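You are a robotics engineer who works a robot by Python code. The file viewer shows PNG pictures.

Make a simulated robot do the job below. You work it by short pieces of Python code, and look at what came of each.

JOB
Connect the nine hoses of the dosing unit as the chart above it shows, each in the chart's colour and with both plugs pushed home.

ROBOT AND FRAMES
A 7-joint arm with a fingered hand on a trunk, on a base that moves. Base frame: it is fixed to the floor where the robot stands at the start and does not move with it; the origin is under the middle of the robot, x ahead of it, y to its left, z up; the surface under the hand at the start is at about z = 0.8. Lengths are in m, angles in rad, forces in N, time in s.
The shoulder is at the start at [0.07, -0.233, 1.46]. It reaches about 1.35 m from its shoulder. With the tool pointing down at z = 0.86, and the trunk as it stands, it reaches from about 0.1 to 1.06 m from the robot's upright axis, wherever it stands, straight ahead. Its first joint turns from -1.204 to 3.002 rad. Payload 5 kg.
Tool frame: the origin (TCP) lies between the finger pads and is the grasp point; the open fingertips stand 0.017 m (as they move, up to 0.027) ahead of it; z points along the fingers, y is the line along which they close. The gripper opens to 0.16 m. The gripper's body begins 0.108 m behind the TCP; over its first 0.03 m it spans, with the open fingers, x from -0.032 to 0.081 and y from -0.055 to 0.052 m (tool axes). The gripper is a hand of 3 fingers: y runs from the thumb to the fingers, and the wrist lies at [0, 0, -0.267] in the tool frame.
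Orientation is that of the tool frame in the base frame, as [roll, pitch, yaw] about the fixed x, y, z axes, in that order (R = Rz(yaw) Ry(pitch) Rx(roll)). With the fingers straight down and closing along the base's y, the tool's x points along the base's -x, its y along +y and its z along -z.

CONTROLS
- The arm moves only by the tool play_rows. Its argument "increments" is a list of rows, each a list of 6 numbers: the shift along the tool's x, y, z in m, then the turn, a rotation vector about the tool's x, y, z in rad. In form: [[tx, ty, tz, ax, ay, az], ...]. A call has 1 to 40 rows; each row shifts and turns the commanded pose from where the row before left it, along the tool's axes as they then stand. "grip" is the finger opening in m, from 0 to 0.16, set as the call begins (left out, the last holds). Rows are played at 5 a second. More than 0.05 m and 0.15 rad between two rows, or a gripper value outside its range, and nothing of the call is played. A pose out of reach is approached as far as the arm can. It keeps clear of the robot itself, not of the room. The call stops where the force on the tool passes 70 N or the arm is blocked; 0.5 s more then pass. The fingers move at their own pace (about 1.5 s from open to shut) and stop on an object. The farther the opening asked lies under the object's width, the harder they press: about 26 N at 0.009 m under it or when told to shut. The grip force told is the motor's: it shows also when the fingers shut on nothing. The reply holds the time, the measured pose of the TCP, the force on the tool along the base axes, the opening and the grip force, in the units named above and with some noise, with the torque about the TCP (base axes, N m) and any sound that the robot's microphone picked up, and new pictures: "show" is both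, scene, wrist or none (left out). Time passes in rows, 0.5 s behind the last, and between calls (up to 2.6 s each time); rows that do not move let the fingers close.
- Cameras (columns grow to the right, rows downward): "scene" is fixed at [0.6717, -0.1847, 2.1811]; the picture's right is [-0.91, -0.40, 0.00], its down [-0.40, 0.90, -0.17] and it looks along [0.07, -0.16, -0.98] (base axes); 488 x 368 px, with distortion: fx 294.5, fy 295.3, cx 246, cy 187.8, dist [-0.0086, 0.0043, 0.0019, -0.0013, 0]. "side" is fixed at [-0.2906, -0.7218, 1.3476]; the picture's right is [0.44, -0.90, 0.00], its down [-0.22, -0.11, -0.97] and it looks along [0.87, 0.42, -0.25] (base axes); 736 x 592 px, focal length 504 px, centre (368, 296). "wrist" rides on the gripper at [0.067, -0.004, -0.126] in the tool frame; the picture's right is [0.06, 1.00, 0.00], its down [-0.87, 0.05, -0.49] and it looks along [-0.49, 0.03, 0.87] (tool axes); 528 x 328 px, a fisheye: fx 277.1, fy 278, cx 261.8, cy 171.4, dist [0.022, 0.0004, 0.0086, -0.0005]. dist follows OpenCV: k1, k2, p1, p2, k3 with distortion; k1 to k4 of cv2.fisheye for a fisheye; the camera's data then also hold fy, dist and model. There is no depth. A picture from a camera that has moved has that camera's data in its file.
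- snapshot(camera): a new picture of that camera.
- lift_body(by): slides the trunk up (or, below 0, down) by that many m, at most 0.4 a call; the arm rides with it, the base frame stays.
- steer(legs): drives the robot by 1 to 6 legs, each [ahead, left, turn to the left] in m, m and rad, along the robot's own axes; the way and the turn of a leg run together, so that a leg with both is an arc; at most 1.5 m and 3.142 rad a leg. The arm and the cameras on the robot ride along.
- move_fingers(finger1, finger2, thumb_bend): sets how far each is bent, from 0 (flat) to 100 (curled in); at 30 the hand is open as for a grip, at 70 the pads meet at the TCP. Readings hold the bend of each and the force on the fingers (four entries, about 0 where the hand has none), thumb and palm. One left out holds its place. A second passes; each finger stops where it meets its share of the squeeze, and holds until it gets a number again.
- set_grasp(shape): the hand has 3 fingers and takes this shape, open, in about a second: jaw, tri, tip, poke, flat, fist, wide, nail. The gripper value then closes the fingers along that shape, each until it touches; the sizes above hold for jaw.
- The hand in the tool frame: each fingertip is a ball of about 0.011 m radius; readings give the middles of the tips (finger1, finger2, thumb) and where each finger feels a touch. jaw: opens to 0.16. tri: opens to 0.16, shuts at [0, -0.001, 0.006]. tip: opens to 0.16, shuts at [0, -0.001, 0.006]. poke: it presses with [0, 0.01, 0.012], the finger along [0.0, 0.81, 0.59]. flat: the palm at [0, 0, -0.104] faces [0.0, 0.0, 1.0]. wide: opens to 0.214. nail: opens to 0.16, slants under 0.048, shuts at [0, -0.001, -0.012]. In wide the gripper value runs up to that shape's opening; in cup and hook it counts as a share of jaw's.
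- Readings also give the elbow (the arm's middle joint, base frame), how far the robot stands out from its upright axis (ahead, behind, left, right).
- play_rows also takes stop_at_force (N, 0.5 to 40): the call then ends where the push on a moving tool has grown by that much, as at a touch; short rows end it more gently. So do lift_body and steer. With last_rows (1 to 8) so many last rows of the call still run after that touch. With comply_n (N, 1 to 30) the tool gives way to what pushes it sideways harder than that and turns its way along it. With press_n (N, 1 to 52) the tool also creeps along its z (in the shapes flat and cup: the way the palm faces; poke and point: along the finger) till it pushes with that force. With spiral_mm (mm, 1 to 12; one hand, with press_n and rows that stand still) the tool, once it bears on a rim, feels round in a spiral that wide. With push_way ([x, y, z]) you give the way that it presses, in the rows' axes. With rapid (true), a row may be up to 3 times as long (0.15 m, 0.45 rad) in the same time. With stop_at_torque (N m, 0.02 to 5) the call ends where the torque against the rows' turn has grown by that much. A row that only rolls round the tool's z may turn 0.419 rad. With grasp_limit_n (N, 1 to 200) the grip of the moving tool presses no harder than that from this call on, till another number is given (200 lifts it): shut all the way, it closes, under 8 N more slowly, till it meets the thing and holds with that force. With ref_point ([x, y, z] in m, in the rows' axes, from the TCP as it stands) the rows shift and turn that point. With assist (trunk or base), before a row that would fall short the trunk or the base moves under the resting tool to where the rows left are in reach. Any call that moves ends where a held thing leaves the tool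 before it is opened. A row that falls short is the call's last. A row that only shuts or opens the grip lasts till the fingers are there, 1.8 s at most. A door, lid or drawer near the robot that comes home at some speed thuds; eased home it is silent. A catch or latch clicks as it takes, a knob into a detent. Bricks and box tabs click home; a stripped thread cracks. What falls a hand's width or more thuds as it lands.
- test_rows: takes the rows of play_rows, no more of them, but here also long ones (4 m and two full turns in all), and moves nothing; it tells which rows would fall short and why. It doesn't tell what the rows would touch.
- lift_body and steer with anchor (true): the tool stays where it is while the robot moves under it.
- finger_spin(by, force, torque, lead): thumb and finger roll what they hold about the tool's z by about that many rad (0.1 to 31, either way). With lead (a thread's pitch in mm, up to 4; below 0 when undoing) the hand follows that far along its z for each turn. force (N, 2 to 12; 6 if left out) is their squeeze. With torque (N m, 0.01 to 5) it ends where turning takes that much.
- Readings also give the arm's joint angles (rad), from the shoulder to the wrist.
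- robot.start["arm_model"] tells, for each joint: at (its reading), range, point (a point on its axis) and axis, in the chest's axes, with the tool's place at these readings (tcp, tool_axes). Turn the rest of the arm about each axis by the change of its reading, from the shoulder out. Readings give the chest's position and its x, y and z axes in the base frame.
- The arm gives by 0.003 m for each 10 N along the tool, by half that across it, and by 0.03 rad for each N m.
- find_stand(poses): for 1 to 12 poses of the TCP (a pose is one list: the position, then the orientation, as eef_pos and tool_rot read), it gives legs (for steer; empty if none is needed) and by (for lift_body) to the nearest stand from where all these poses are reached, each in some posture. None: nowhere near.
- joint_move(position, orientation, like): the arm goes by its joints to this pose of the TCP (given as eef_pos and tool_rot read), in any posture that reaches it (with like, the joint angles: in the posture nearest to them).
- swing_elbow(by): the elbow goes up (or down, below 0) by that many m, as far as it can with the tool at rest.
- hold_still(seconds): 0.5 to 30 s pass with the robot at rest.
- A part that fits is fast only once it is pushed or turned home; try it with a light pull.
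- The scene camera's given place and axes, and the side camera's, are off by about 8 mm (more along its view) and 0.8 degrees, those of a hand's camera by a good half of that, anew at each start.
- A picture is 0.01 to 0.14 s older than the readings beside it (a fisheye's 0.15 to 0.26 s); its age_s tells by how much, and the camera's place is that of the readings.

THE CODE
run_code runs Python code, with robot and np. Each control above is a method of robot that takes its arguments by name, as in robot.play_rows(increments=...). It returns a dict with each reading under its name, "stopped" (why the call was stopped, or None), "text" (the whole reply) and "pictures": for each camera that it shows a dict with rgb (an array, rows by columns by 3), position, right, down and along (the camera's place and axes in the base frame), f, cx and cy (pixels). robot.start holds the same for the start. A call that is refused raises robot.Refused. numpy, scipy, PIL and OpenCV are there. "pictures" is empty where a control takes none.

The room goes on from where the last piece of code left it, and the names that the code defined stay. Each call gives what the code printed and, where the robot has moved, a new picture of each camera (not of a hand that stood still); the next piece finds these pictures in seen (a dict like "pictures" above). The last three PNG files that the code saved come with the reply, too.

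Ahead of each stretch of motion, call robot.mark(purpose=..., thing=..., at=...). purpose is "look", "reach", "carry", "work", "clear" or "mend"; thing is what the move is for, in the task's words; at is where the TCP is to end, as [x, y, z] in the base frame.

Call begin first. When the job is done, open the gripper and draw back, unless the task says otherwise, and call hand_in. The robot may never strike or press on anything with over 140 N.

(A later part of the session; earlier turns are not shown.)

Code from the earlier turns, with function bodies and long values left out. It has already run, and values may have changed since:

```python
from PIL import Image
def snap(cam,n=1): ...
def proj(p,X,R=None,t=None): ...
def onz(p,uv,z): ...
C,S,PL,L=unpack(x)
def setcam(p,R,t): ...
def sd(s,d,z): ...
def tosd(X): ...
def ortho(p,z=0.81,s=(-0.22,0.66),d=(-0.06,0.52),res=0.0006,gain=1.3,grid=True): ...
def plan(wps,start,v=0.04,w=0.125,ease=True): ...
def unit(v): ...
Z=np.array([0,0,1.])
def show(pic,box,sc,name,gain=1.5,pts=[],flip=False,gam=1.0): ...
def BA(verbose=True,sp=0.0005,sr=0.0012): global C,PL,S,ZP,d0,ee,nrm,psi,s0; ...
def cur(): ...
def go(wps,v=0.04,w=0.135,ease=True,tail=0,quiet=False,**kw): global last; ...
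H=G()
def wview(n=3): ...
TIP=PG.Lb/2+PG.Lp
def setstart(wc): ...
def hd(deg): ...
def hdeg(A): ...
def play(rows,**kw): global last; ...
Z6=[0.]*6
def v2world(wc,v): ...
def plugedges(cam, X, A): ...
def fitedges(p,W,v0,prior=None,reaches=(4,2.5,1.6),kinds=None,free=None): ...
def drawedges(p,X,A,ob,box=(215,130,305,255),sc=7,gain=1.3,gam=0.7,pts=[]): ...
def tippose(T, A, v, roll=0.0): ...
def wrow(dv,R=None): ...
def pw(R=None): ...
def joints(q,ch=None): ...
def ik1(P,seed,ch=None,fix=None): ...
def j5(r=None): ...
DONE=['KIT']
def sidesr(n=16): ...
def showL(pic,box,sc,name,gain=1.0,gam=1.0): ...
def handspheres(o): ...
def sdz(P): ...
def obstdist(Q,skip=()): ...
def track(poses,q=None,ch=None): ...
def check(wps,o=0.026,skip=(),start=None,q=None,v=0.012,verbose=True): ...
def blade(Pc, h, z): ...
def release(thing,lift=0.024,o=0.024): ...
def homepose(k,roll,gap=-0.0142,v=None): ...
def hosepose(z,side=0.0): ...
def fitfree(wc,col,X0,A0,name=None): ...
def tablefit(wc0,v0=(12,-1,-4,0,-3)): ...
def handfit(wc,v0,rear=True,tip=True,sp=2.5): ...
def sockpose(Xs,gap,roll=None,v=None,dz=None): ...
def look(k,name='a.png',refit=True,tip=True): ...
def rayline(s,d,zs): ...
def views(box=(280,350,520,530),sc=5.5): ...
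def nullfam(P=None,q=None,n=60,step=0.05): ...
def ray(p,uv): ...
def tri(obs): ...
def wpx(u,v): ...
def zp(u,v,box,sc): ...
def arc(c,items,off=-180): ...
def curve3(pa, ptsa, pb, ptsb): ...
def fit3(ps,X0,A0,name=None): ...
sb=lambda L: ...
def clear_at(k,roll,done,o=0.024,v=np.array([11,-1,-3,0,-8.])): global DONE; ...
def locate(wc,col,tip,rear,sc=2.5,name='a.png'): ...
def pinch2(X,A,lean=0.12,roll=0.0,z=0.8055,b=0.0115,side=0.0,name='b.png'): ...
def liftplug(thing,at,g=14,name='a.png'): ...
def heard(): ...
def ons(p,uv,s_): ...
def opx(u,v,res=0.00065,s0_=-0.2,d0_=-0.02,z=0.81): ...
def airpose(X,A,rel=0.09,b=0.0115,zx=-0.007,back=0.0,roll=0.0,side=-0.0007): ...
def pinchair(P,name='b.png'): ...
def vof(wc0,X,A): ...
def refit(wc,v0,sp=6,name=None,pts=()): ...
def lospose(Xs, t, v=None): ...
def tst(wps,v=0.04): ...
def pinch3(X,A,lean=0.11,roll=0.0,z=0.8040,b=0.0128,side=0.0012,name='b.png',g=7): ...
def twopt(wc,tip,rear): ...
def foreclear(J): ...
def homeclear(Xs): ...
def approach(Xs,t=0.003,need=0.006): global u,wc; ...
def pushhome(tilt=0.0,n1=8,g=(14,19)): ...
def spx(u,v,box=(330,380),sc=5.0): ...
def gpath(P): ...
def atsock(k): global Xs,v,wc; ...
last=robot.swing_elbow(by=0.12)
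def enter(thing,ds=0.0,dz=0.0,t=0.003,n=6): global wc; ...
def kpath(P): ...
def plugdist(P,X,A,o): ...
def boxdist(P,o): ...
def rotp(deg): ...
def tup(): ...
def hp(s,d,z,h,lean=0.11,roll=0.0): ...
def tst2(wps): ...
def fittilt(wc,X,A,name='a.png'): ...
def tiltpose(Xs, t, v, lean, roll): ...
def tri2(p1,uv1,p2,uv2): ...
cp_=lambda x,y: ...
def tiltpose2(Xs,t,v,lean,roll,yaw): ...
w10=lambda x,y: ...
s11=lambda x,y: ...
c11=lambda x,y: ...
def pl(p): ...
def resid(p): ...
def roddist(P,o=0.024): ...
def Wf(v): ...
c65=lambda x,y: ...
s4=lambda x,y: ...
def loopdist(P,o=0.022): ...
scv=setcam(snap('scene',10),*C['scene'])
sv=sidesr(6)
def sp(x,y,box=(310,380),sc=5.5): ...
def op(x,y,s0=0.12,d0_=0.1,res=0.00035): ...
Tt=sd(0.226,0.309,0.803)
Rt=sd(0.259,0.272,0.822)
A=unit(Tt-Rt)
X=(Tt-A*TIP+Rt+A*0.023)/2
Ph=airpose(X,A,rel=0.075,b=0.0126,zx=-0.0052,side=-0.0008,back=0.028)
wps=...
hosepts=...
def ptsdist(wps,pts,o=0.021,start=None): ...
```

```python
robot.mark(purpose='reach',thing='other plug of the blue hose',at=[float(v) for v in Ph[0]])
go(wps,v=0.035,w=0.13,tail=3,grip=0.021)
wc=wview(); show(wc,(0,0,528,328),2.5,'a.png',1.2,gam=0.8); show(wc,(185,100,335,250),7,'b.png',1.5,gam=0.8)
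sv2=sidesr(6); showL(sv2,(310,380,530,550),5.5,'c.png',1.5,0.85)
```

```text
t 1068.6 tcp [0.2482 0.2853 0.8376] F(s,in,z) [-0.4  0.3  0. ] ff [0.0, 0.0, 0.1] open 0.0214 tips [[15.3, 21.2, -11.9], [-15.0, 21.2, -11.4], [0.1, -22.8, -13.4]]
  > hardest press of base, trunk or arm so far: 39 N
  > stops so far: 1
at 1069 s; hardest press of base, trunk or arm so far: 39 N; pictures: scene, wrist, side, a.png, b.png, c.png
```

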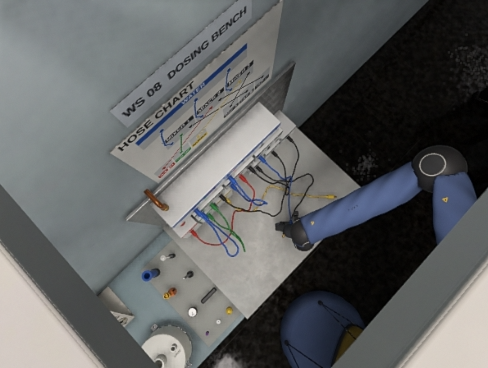

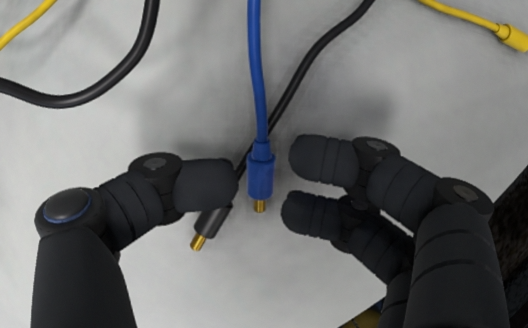

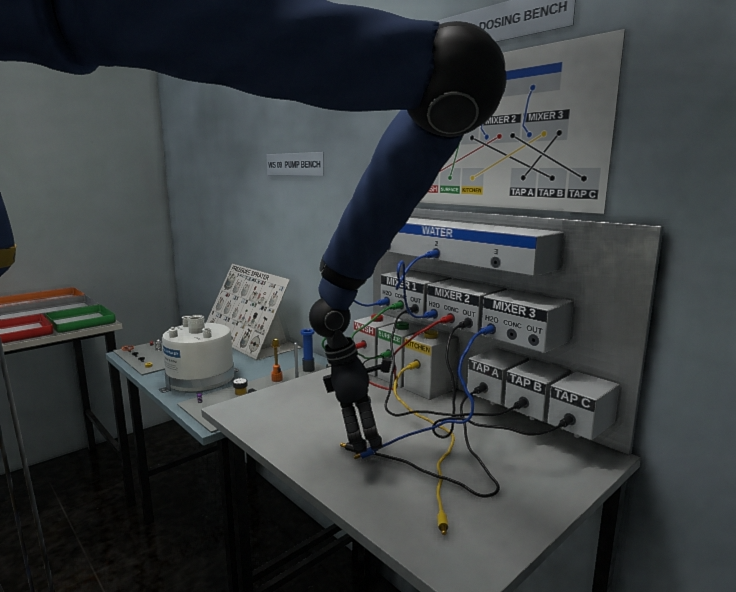

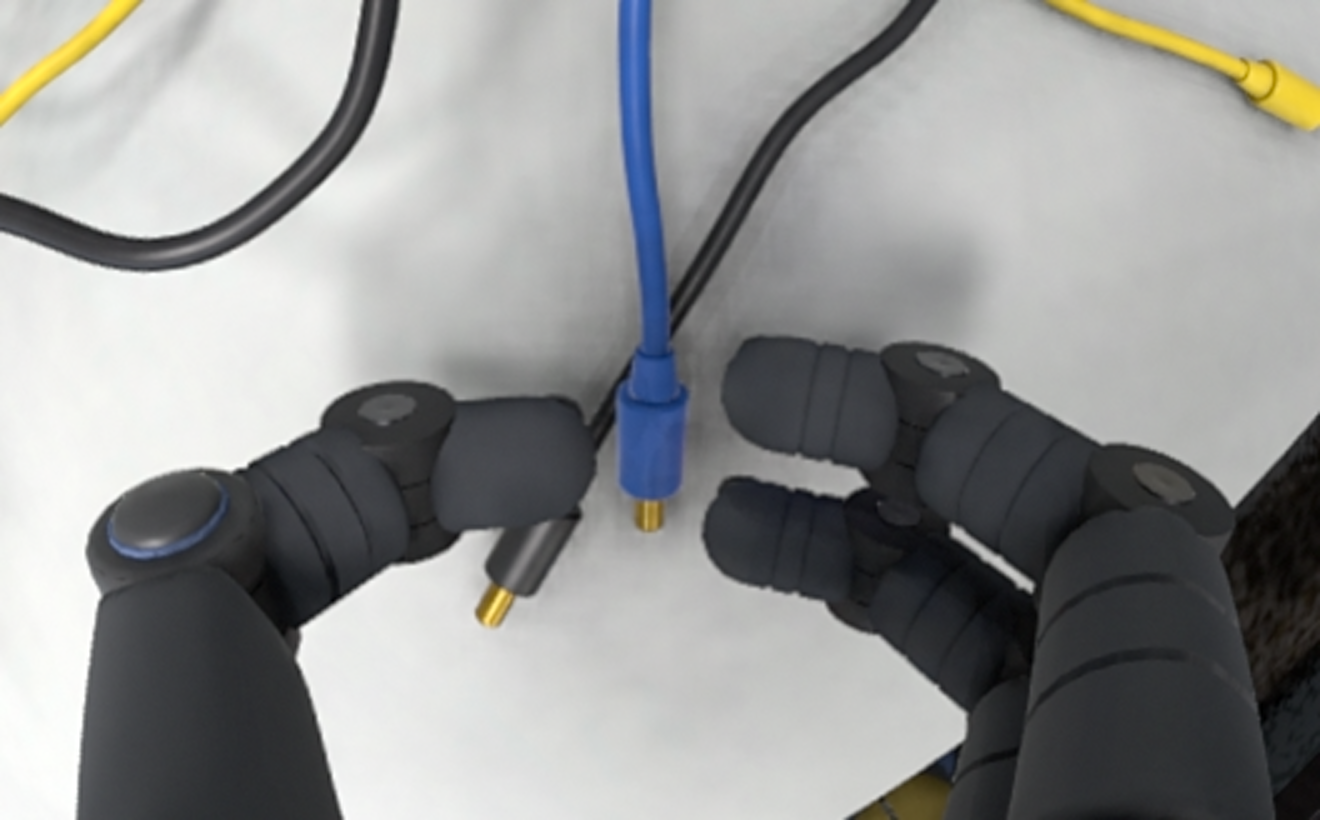

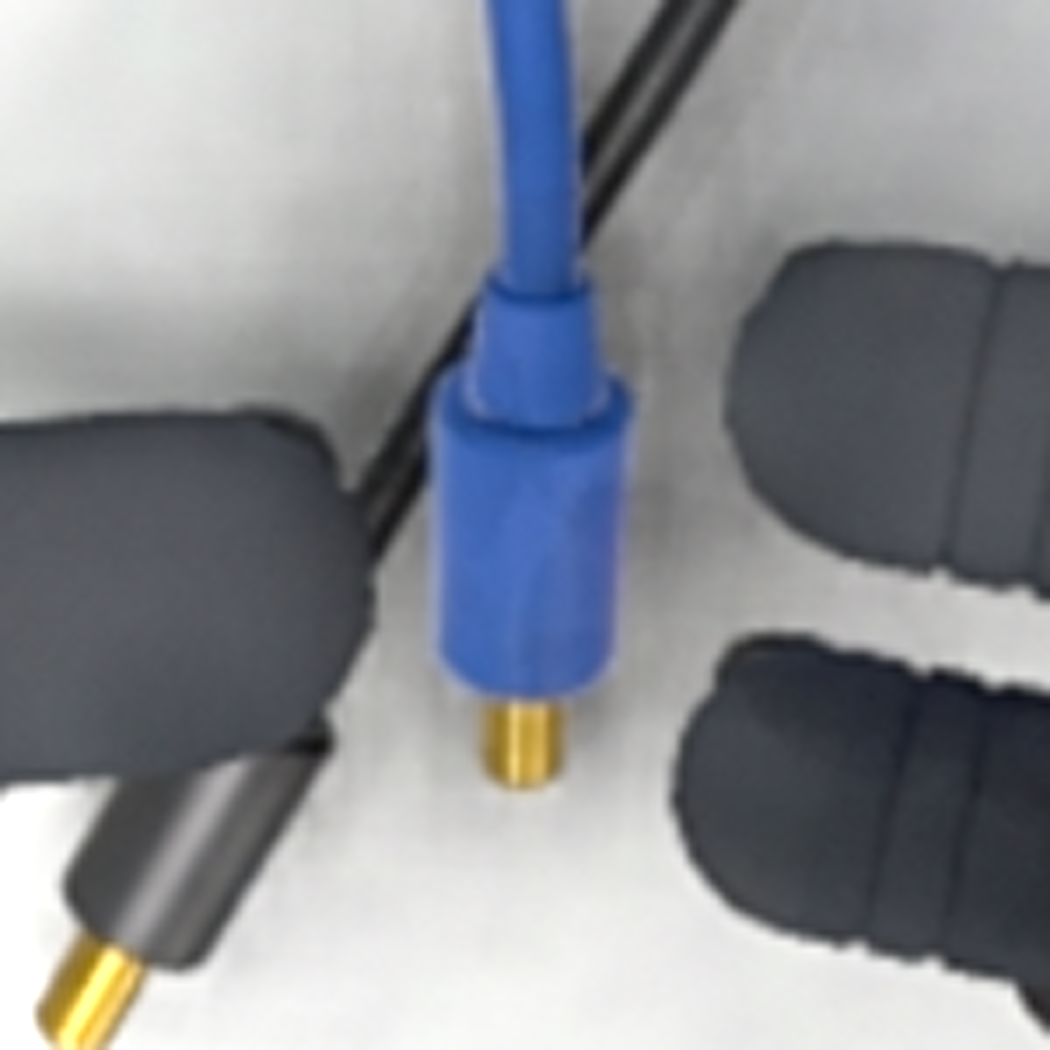

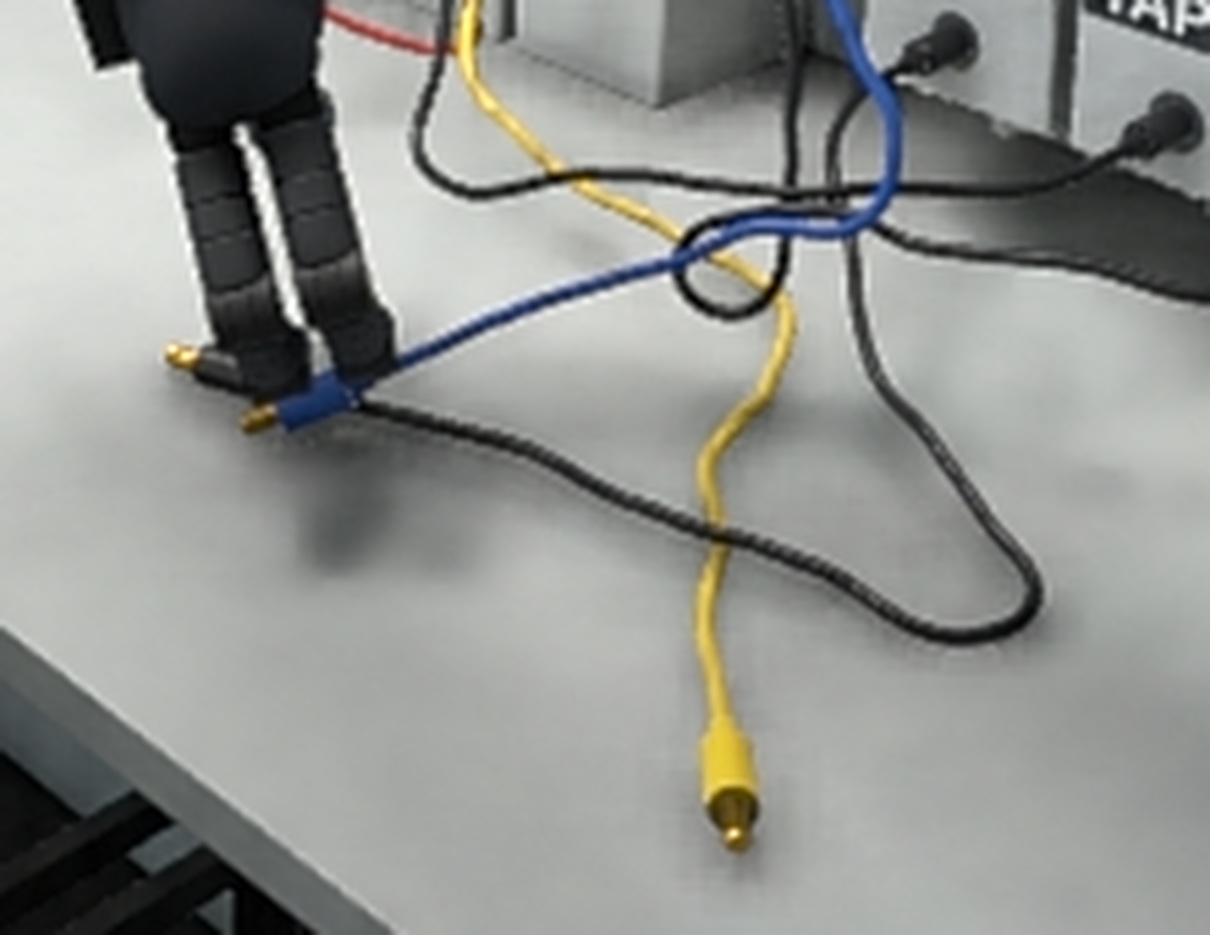

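```python
def wm(v):
    p=np.radians(v[4]); return sd(v[0]/1000,v[1]/1000,v[2]/1000), hd(v[3])*np.cos(p)+Z*np.sin(p)
print('tri tip',tri2(wc,(185+522/7-0.43,100+770/7-0.43),sv,sp(246,425)),'rear',tri2(wc,(185+540/7-0.43,100+272/7-0.43),sv,sp(372,376)))
res=[]
for ds_,dd_ in ((0,0),(-1.5,1.5),(-3,3),(-1,4),(1,3)):
    u0=np.array([243.6+ds_,289.2+dd_,813.1,138.3,-20.])
    try:
        v_,ob,r=fitedges(wc,wm,u0,kinds=(0,1,2,3,4,5),free=[0,1,2,3,4],prior={4:(-20,3),2:(812.8,1.0)},reaches=(4,2.5,1.5)); res.append((len(ob),v_,ob)); print(v_.round(1),len(ob),r.std().round(2))
    except Exception as e: print(e)
n_,v_,ob=max(res,key=lambda t:t[0]); X,A=wm(v_)
Image.fromarray(drawedges(wc,X,A,ob,box=(185,100,335,250),sc=7,gain=1.6)).save('a.png'); print(tosd(X+A*TIP).round(4))
```

```text
tri tip (array([0.229, 0.31 , 0.805]), np.float64(1.4)) rear (array([0.259, 0.275, 0.823]), np.float64(0.3))
[244.9 291.3 812.8 140.  -16.7] 76 0.63
[243.7 290.3 813.1 130.8 -17.4] 44 0.98
[243.  290.9 813.  130.8 -19. ] 41 0.95
[244.4 291.9 812.4 140.1 -19.2] 76 0.55
[244.8 291.4 812.8 140.  -16.7] 76 0.62
[0.2285 0.3109 0.8051]
at 1069 s; hardest press of base, trunk or arm so far: 39 N; pictures: a.png
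```

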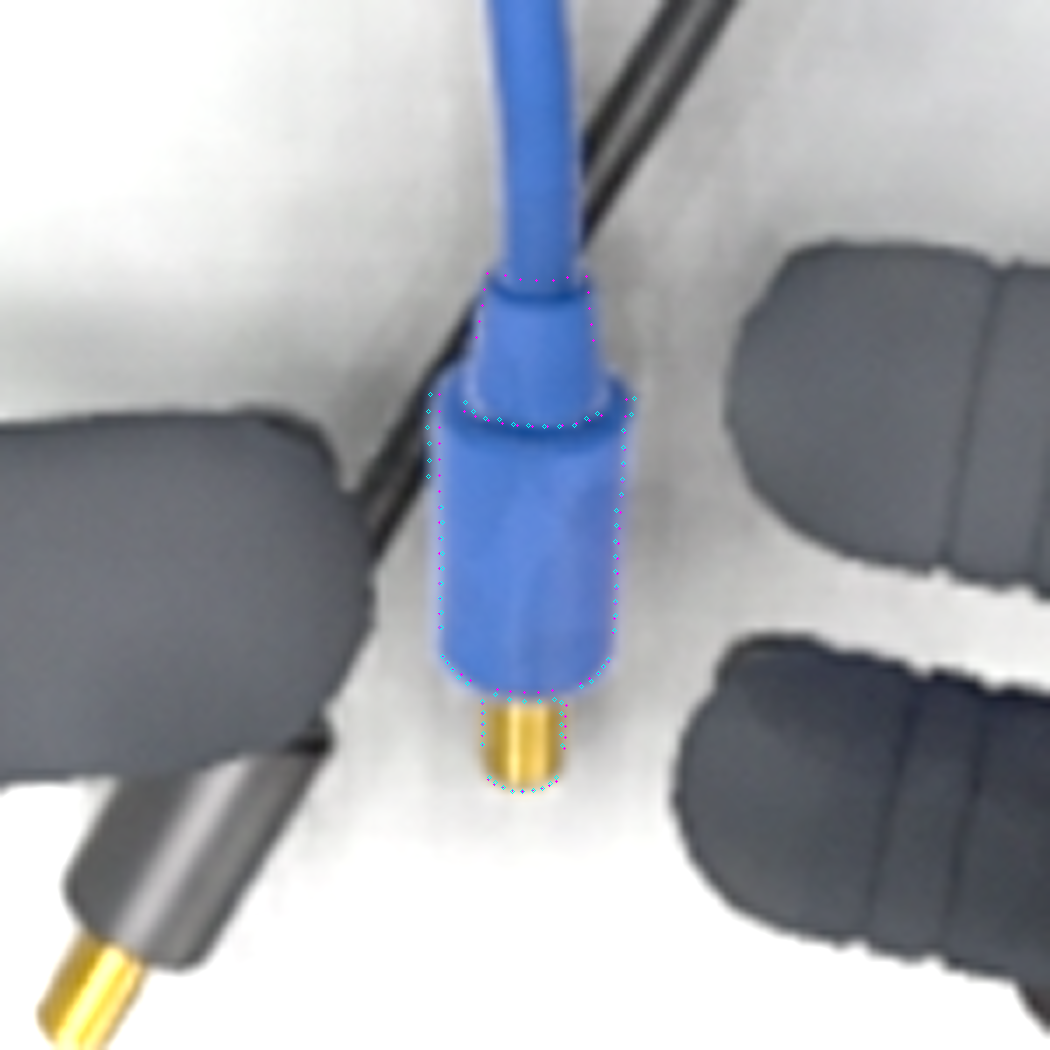

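```python
X,A=wm([244.7,291.4,813.2,140,-19.5])
P=airpose(X,A,rel=0.075,b=0.0126,zx=-0.0052,side=-0.0008)
KaT=onz(wc,wpx(484,626),ZP); KaH=onz(wc,wpx(600,435),0.8075); KaH2=onz(wc,wpx(680,310),0.805); AK=unit(np.r_[(KaT-KaH)[:2],0]); XK=KaT-AK*TIP
print(tosd(XK).round(4),hdeg(AK),tosd(KaH).round(4),tosd(KaH2).round(4))
c,r,nm=handspheres(0.021); W=P[0]+c@P[1].T
hs=np.array([KaH+(KaH2-KaH)*t for t in np.linspace(-0.5,1.5,21)])
print('Ka plug',plugdist(P,XK,AK,0.021),plugdist(P,XK,AK,0.012),'hose',round((np.linalg.norm(W[:,None]-hs[None],axis=2)-r[:,None]-0.003).min()*1000,1),boxdist(P,0.021))
```

```text
[0.2017 0.2963 0.8085] 109.44383621859852 [0.2344 0.2847 0.8075] [0.2679 0.2735 0.805 ]
Ka plug (np.float64(11.0), 'thumb') (np.float64(10.8), 'thumb') hose 6.9 {'table': (np.float64(8.1), 'frontf')}
at 1069 s; hardest press of base, trunk or arm so far: 39 N; pictures: none, as the robot has not moved
```

```python
setstart(wc); robot.mark(purpose='reach',thing='other plug of the blue hose',at=[float(v) for v in P[0]])
r_=go([P],v=0.012,tail=1,stop_at_force=4)
play([Z6]*5,grip=0.0,grasp_limit_n=7)
if (np.array(last['finger forces'])>1.0).sum()<3: play([Z6]*3)
wc=wview(); vv=refit(wc,np.array([12.6,0,-5,1.5,-4.]),name='a.png')
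```

```text
t 1070.1 tcp [0.2548 0.2801 0.8121] F(s,in,z) [0.4 0.5 0.4] ff [0.0, 0.0, 0.0] open 0.0214 tips [[15.3, 21.2, -11.9], [-15.0, 21.2, -11.4], [0.1, -22.8, -13.4]]
  > hardest press of base, trunk or arm so far: 39 N
  > stops so far: 1
 t 1072.0 tcp [0.2547 0.28   0.8125] F(s,in,z) [-0.1  0.1  0.1] ff [1.2, 1.9, 3.8] open 0.0054 tips [[14.5, 7.0, -11.5], [-14.8, 16.9, -10.6], [-0.1, -17.0, -12.7]]
  > touch: [[0.0089, -0.001, -0.0041], [-0.0203, 0.0099, -0.0033], [-0.0038, -0.0086, -0.0071]]
  > hardest press of base, trunk or arm so far: 39 N
  > stops so far: 1
refit [ 12.6   0.5  -7.6  -0.  -30.1] score 12.8 {0: (3, -0.01), 2: (4, 0.71), 3: (1, -0.0), 4: (5, -0.3), 5: (7, -0.43)}
at 1072 s; hardest press of base, trunk or arm so far: 39 N; pictures: scene, wrist, side, a.png
```

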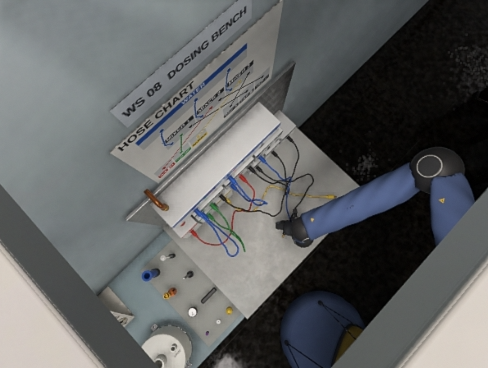

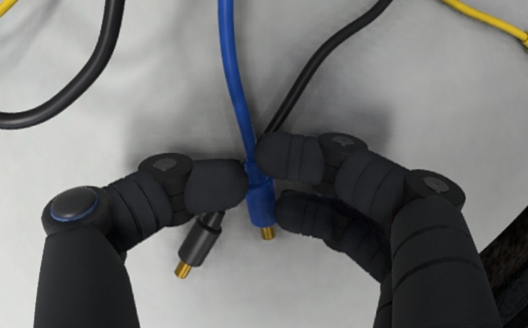

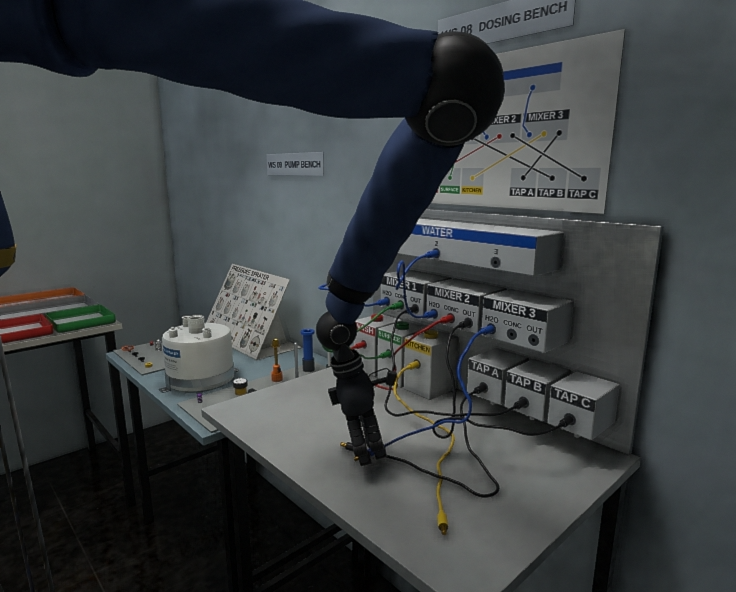

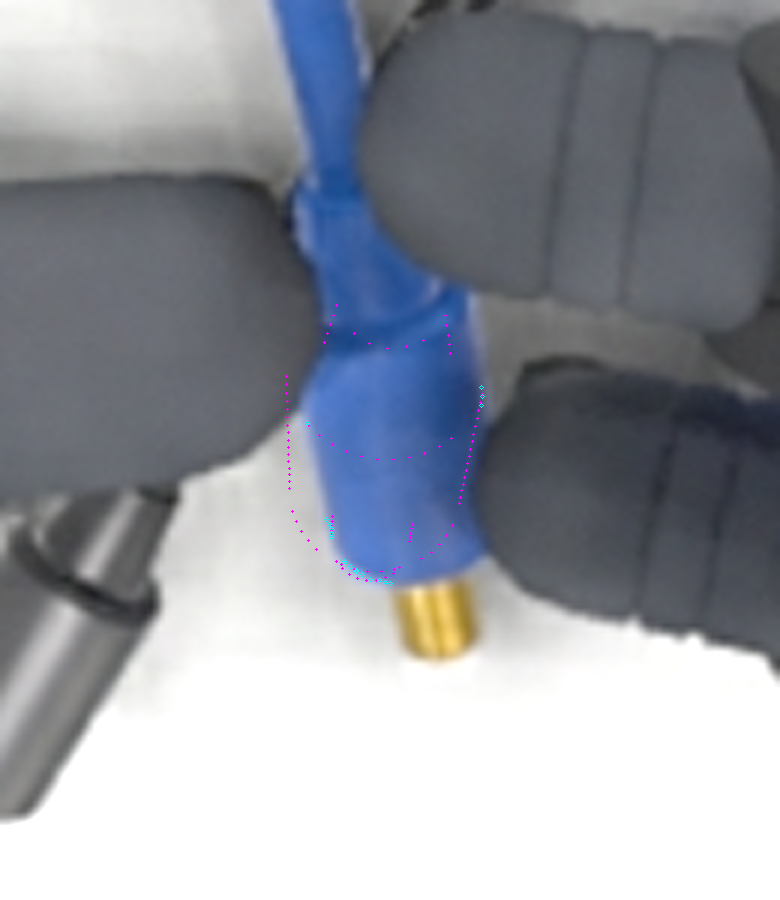

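```python
vv=refit(wc,np.array([12.6,2.5,-5,13,-4.]),name='a.png'); H.v=vv
k='W3'; H.roll=0.15; H.dz=0
wps=[hp(0.255,0.281,0.835,140,-0.22,0.0),hp(0.258,0.275,0.93,130,-0.05,0.0),hp(0.268,0.255,1.04,95,0.08,0.03),hp(0.283,0.225,1.12,50,0.15,0.1),hp(0.305,0.17,1.16,12,0.18,0.15),hp(0.32,0.12,1.166,-5,0.16,0.15)]
print(tst2(wps)); check(wps,0.01); print(ptsdist(wps,hosepts[:6],0.01))
```

```text
refit [12.6  1.8 -5.  12.2 -3. ] score 39.6 {0: (15, -0.15), 1: (5, -0.42), 2: (5, 0.01), 3: (6, 0.31), 4: (10, -0.27), 5: (9, 0.08)}
14
every row is in reach
fingertips at the last pose, as now bent (base frame): [[0.627, -0.445, 1.175], [0.658, -0.45, 1.181], [0.629, -0.473, 1.175]]
39 steps; {'table': (21, 'frontf', 0)} q end [ 1.72  1.4  -1.79  1.77 -1.28 -0.01  0.84] min margin j5 0.19 j5 [0.369 0.181 1.518]
[69, 80, 108, 38, 42, 75]
at 1072 s; hardest press of base, trunk or arm so far: 39 N; pictures: scene, wrist, side, a.png
```

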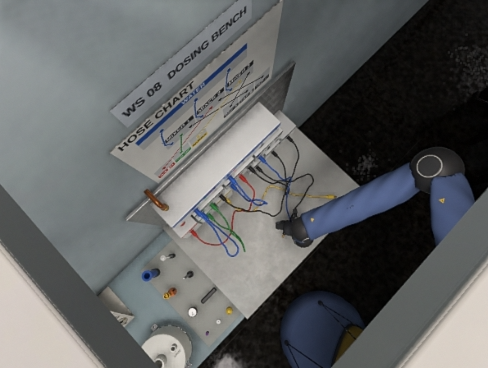

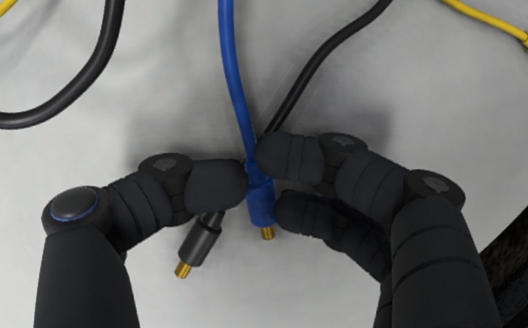

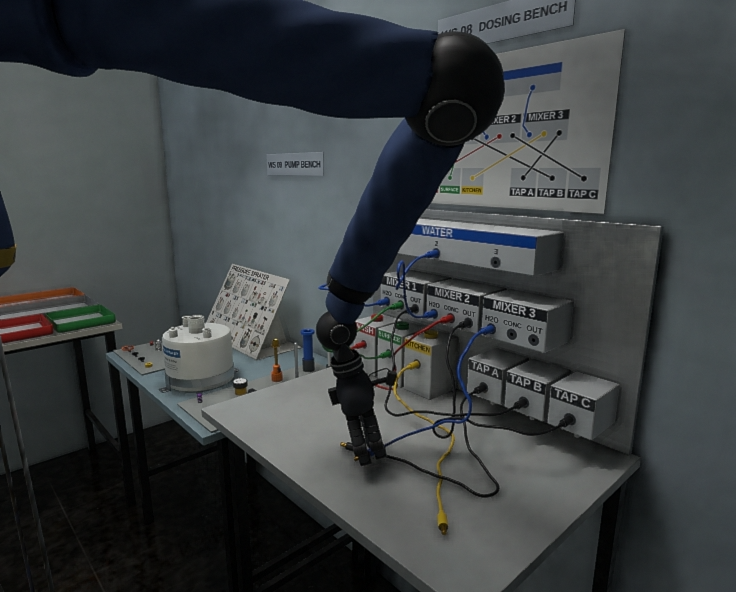

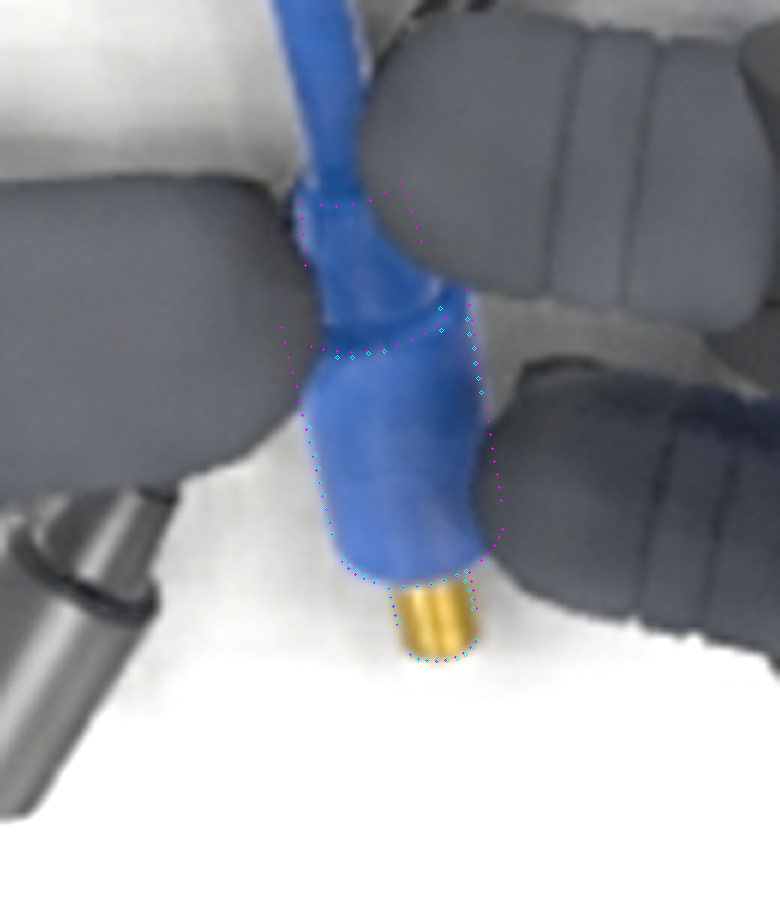

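```python
robot.mark(purpose='carry',thing='blue hose plug to WATER 3',at=[float(v) for v in wps[-1][0]])
go(wps,v=0.02,w=0.09,tail=3,grip=0.0,grasp_limit_n=13)
wc=views(box=(330,170,630,510),sc=3.4); vv=refit(wc,H.v); vv2=refit(wc,H.v-np.array([0,1.5,0,8,0]))
```

```text
t 1079.8 tcp [0.3211 0.1204 1.1642] F(s,in,z) [-0.   0.2 -0.2] ff [0.0, 5.0, 9.1] open 0.0002 tips [[15.0, 4.0, -10.6], [-15.7, 15.0, -11.7], [-0.5, -16.5, -12.3]]
  > touch: [-, [-0.0183, 0.0063, -0.0078], [-0.0058, -0.0081, -0.0051]]
  > hardest press of base, trunk or arm so far: 39 N
  > stops so far: 1
refit [12.6  0.7 -9.   8.2  3.1] score 41.7 {0: (15, 0.02), 1: (6, -0.02), 2: (5, 0.27), 3: (5, -2.0), 4: (8, -0.02), 5: (9, 0.01)}
refit [12.6  0.7 -9.   8.1  3.4] score 43.5 {0: (14, -0.31), 1: (7, -0.07), 2: (5, 0.32), 3: (3, -1.86), 4: (10, -0.04), 5: (9, 0.03)}
at 1080 s; hardest press of base, trunk or arm so far: 39 N; pictures: scene, wrist, side, a.png, b.png, c.png
```

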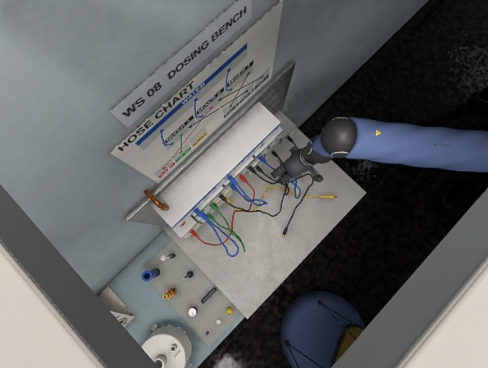

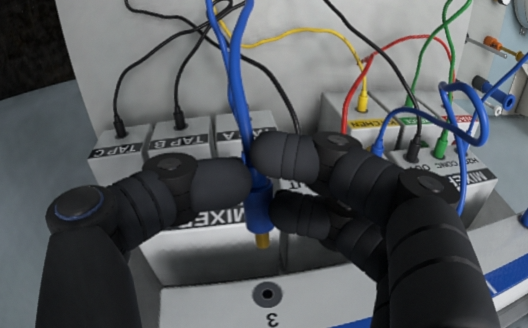

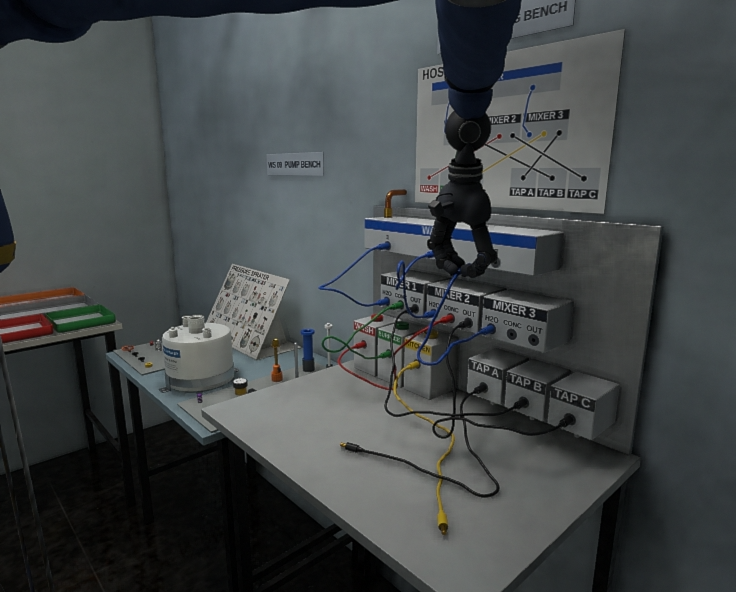

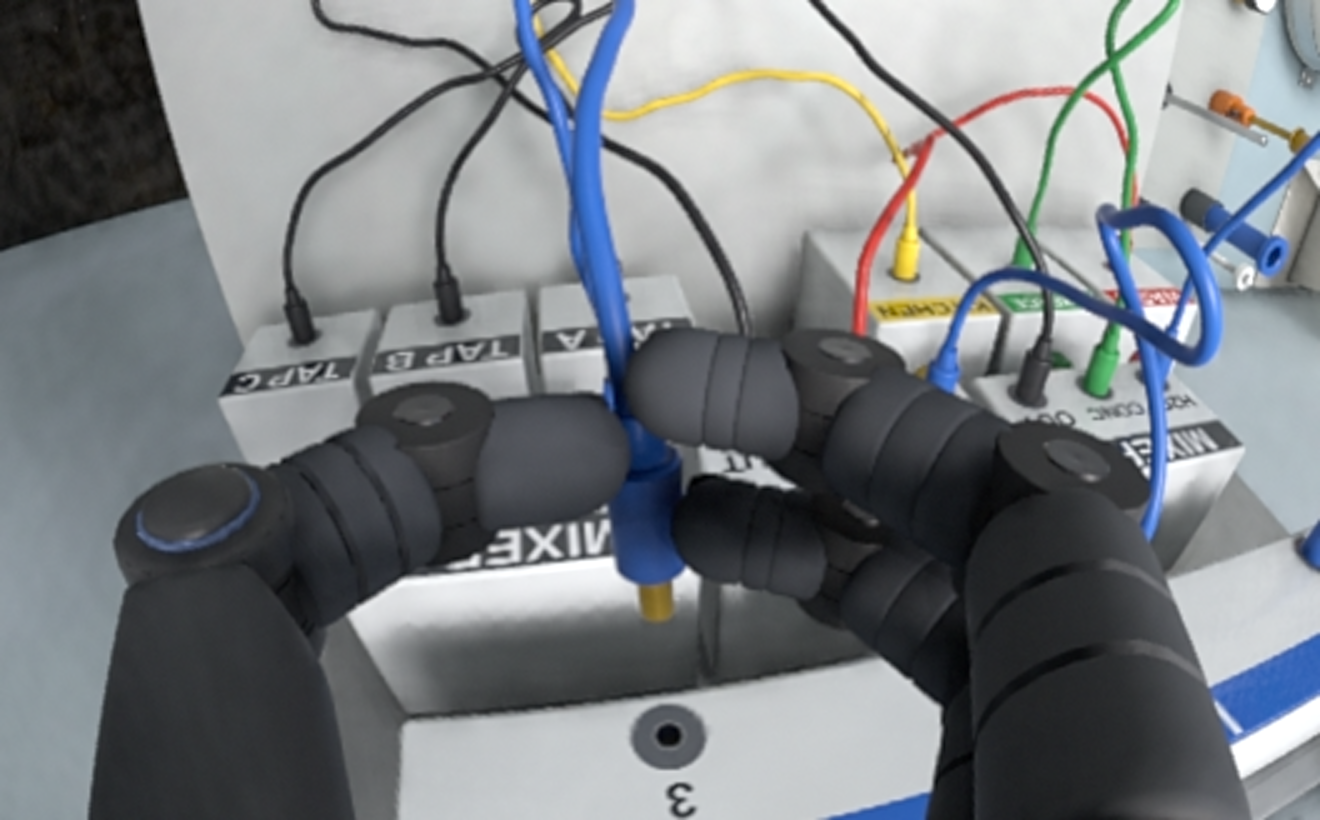

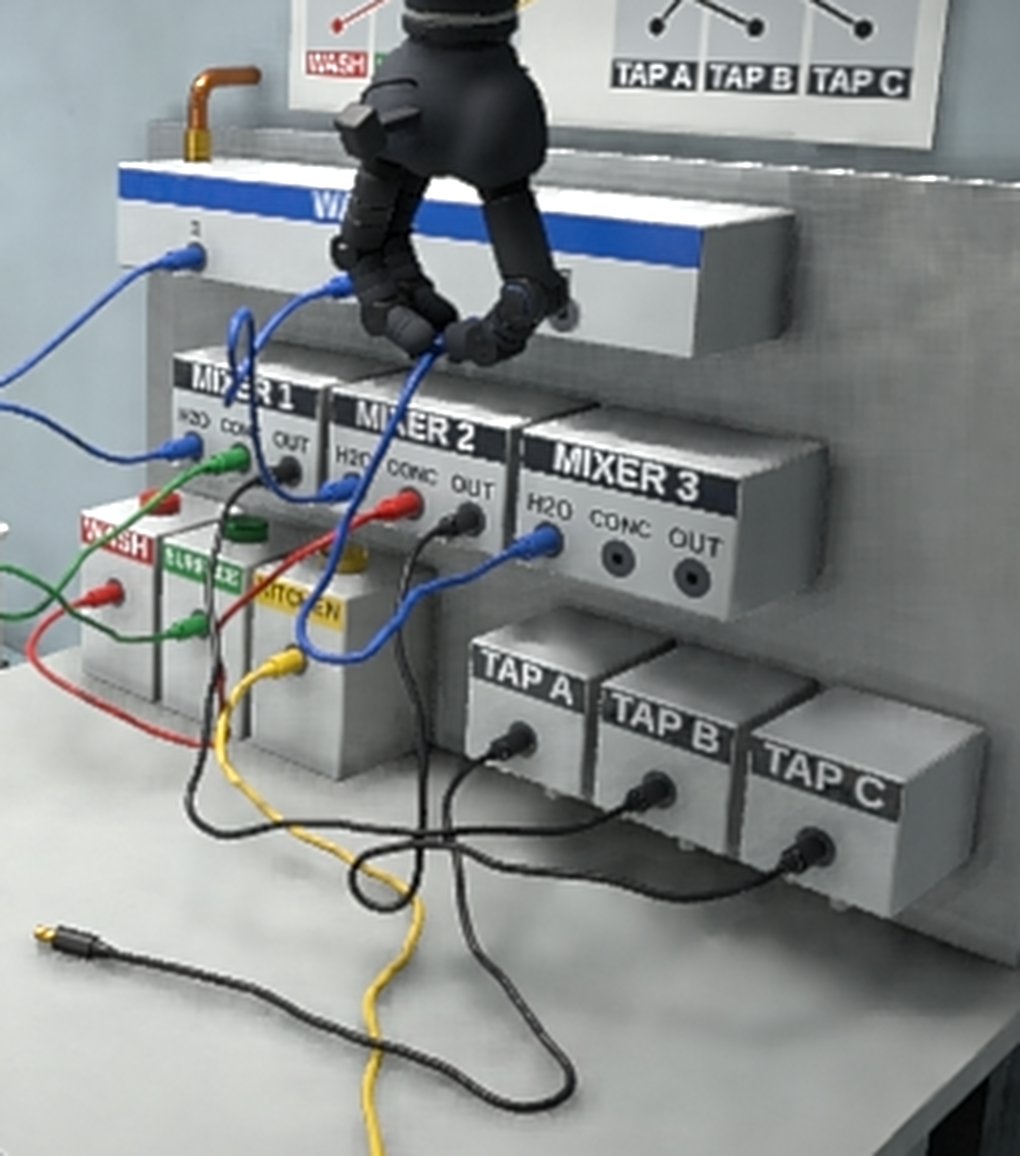

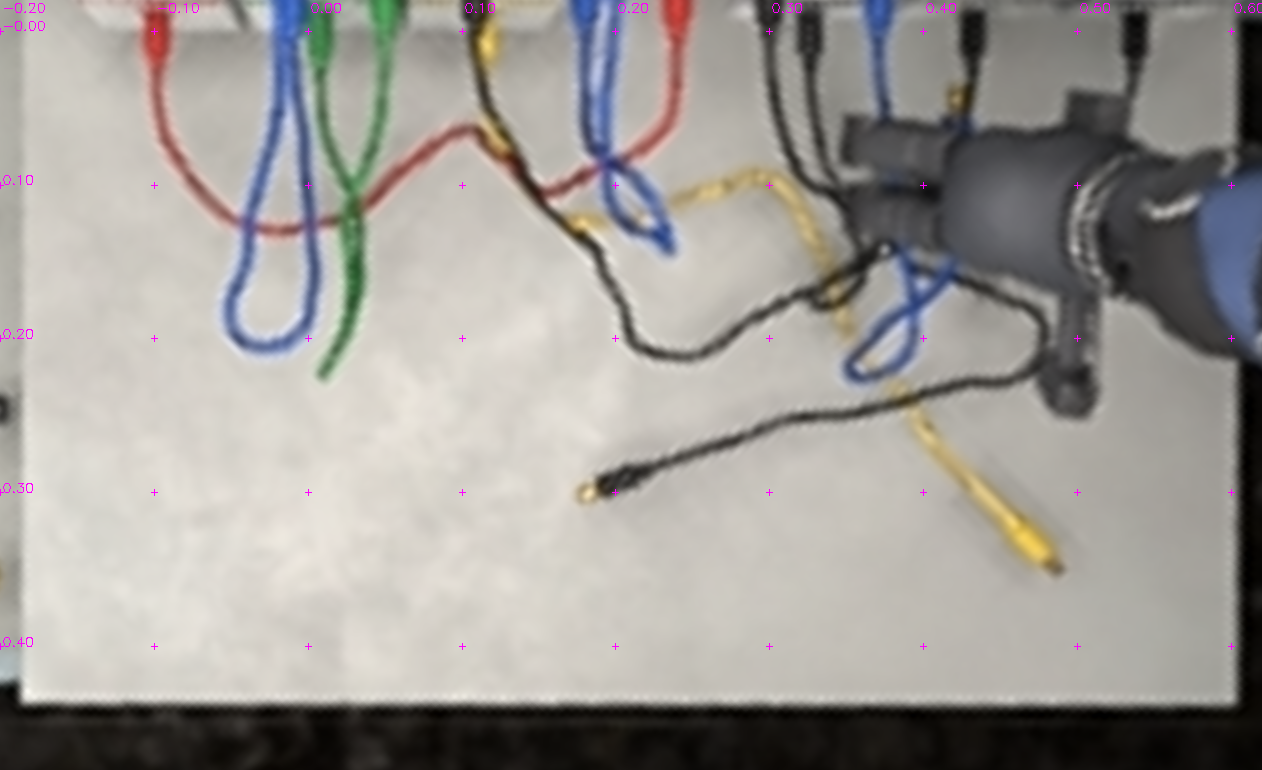

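```python
wc=wview(); vv=refit(wc,vv2,name='a.png'); show(wc,(195,130,325,280),6,'b.png',1.6,gam=0.6)
sv=sidesr(8); showL(sv,(425,235,515,315),11,'c.png',2.0,0.7)
```

```text
refit [12.6  0.7 -9.5  7.8 -0.8] score 46.8 {0: (15, 0.04), 1: (7, -0.08), 2: (5, -0.04), 3: (5, 0.15), 4: (10, -0.03), 5: (9, 0.98)}
at 1080 s; hardest press of base, trunk or arm so far: 39 N; pictures: a.png, b.png, c.png
```

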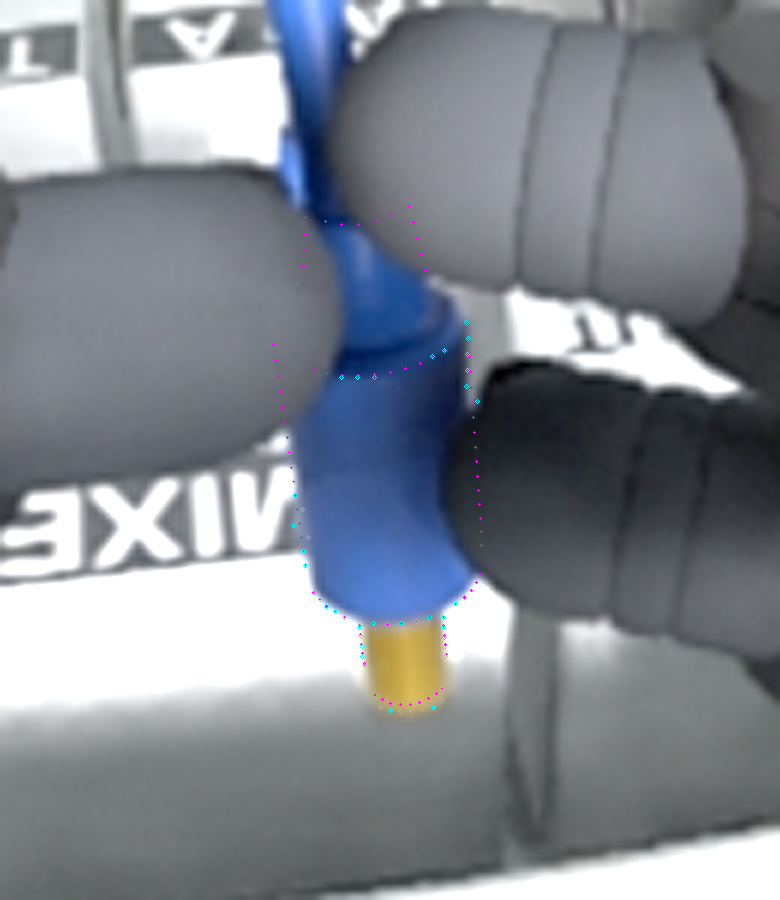

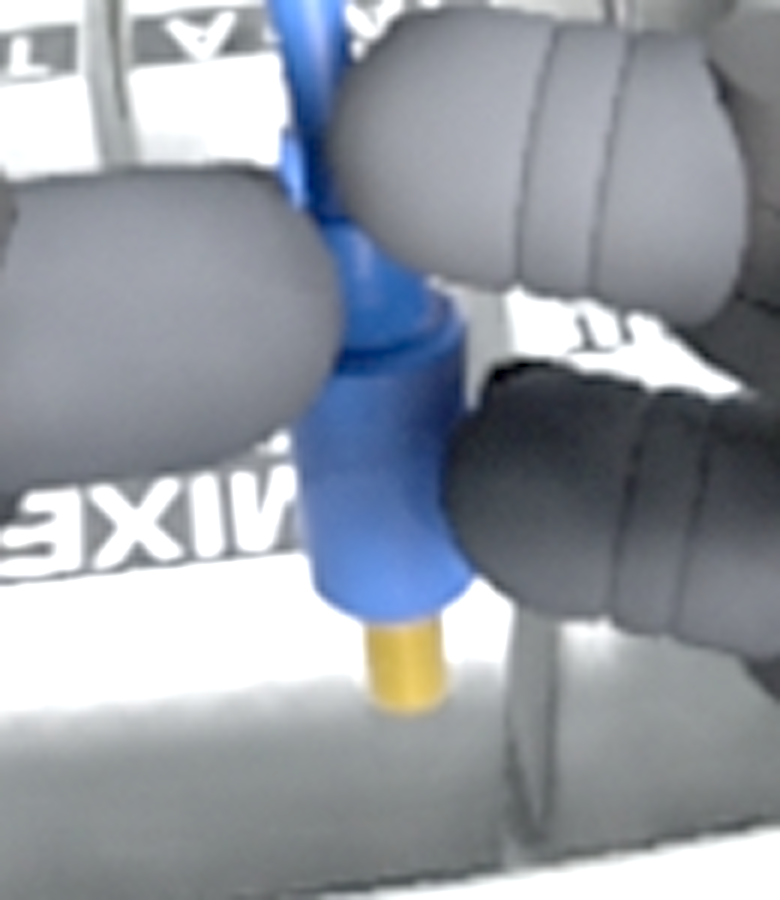

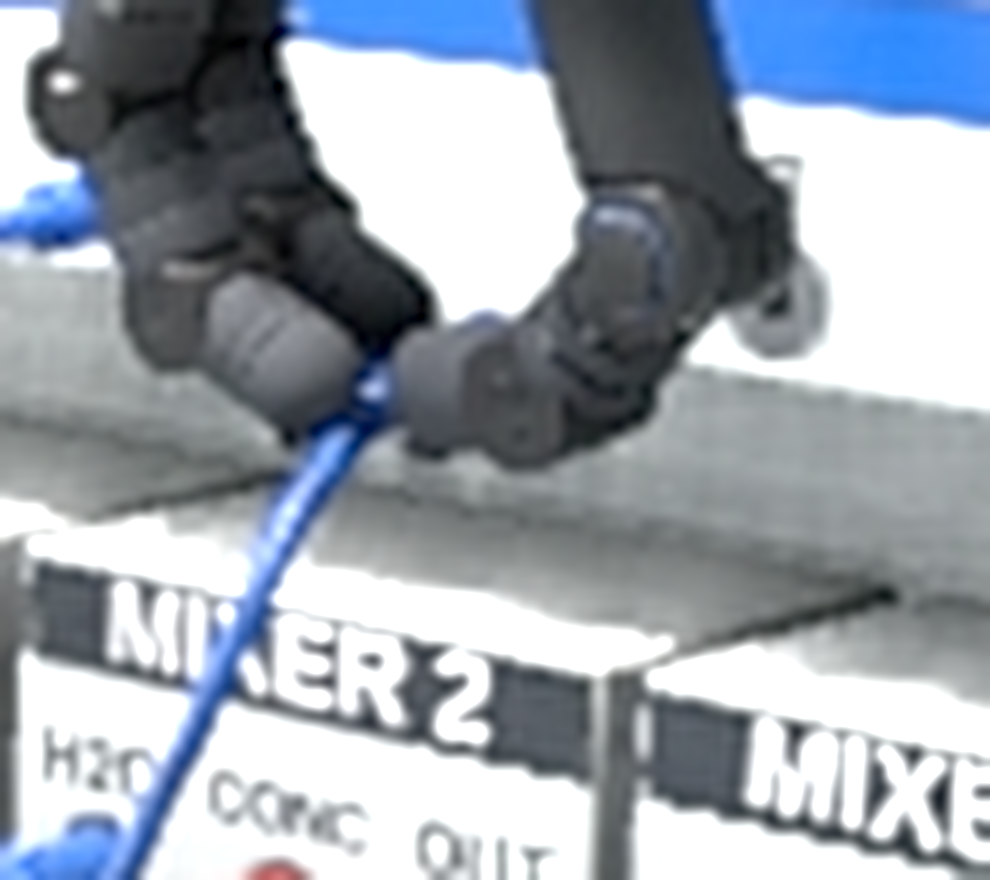

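```python
for u0 in ([12.6,0.7,-9,8,3],[14.5,0.7,-6.5,8,4],[16,0.7,-4.5,8,5],[17.5,0.7,-2.5,8,6]):
    v_,ob,r=fitedges(wc,lambda v:v2world(wc,v),np.array(u0,float),kinds=(0,1,2,3,4,5),free=[0,1,2,3,4],reaches=(2.5,1.5))
    K=np.array([o[4] for o in ob]); print(v_.round(1),len(ob),{int(k_):(int((K==k_).sum()),round(float(r[K==k_].mean()),2)) for k_ in set(K)})
    v_,ob,r=fitedges(wc,lambda v:v2world(wc,v),np.array(u0,float),kinds=(0,1,2,3,4,5),free=[1,2,3,4],reaches=(2.5,1.5))
    K=np.array([o[4] for o in ob]); print('   fixed',v_.round(1),len(ob),r.std().round(2),{int(k_):(int((K==k_).sum()),round(float(r[K==k_].mean()),2)) for k_ in set(K)})
```

```text
[15.   0.8 -6.5  8.   3.3] 51 {0: (15, 0.0), 1: (7, -0.14), 2: (5, 0.03), 3: (5, 0.9), 4: (10, 0.01), 5: (9, 0.14)}
   fixed [12.6  0.7 -9.1  8.1  2.7] 47 0.55 {0: (14, -0.15), 1: (7, -0.14), 2: (5, 0.13), 3: (2, 1.89), 4: (10, -0.04), 5: (9, 0.1)}
[14.9  0.8 -6.7  8.   3.2] 50 {0: (15, -0.0), 1: (7, -0.15), 2: (5, 0.02), 3: (4, 1.27), 4: (10, 0.01), 5: (9, 0.15)}
   fixed [14.5  0.8 -7.1  8.1  3.3] 50 0.5 {0: (15, 0.03), 1: (7, -0.13), 2: (5, 0.08), 3: (4, 1.04), 4: (10, 0.0), 5: (9, 0.13)}
[13.2  0.7 -8.4  8.1  3.6] 49 {0: (14, -0.12), 1: (7, -0.05), 2: (5, 0.27), 3: (4, -1.98), 4: (10, -0.01), 5: (9, -0.01)}
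   fixed [16.   0.9 -5.4  8.1  3.9] 47 0.32 {0: (15, -0.02), 1: (7, -0.08), 2: (5, 0.07), 3: (1, 0.93), 4: (10, 0.02), 5: (9, 0.07)}
[14.1  0.7 -7.3  8.1  3.7] 49 {0: (15, 0.01), 1: (7, -0.07), 2: (5, 0.2), 3: (3, -2.5), 4: (10, -0.02), 5: (9, 0.02)}
   fixed [17.5  1.  -3.8  8.   4.1] 51 0.49 {0: (15, -0.06), 1: (7, -0.12), 2: (5, -0.05), 3: (5, 0.05), 4: (10, 0.03), 5: (9, 0.14)}
at 1080 s; hardest press of base, trunk or arm so far: 39 N; pictures: none, as the robot has not moved
```

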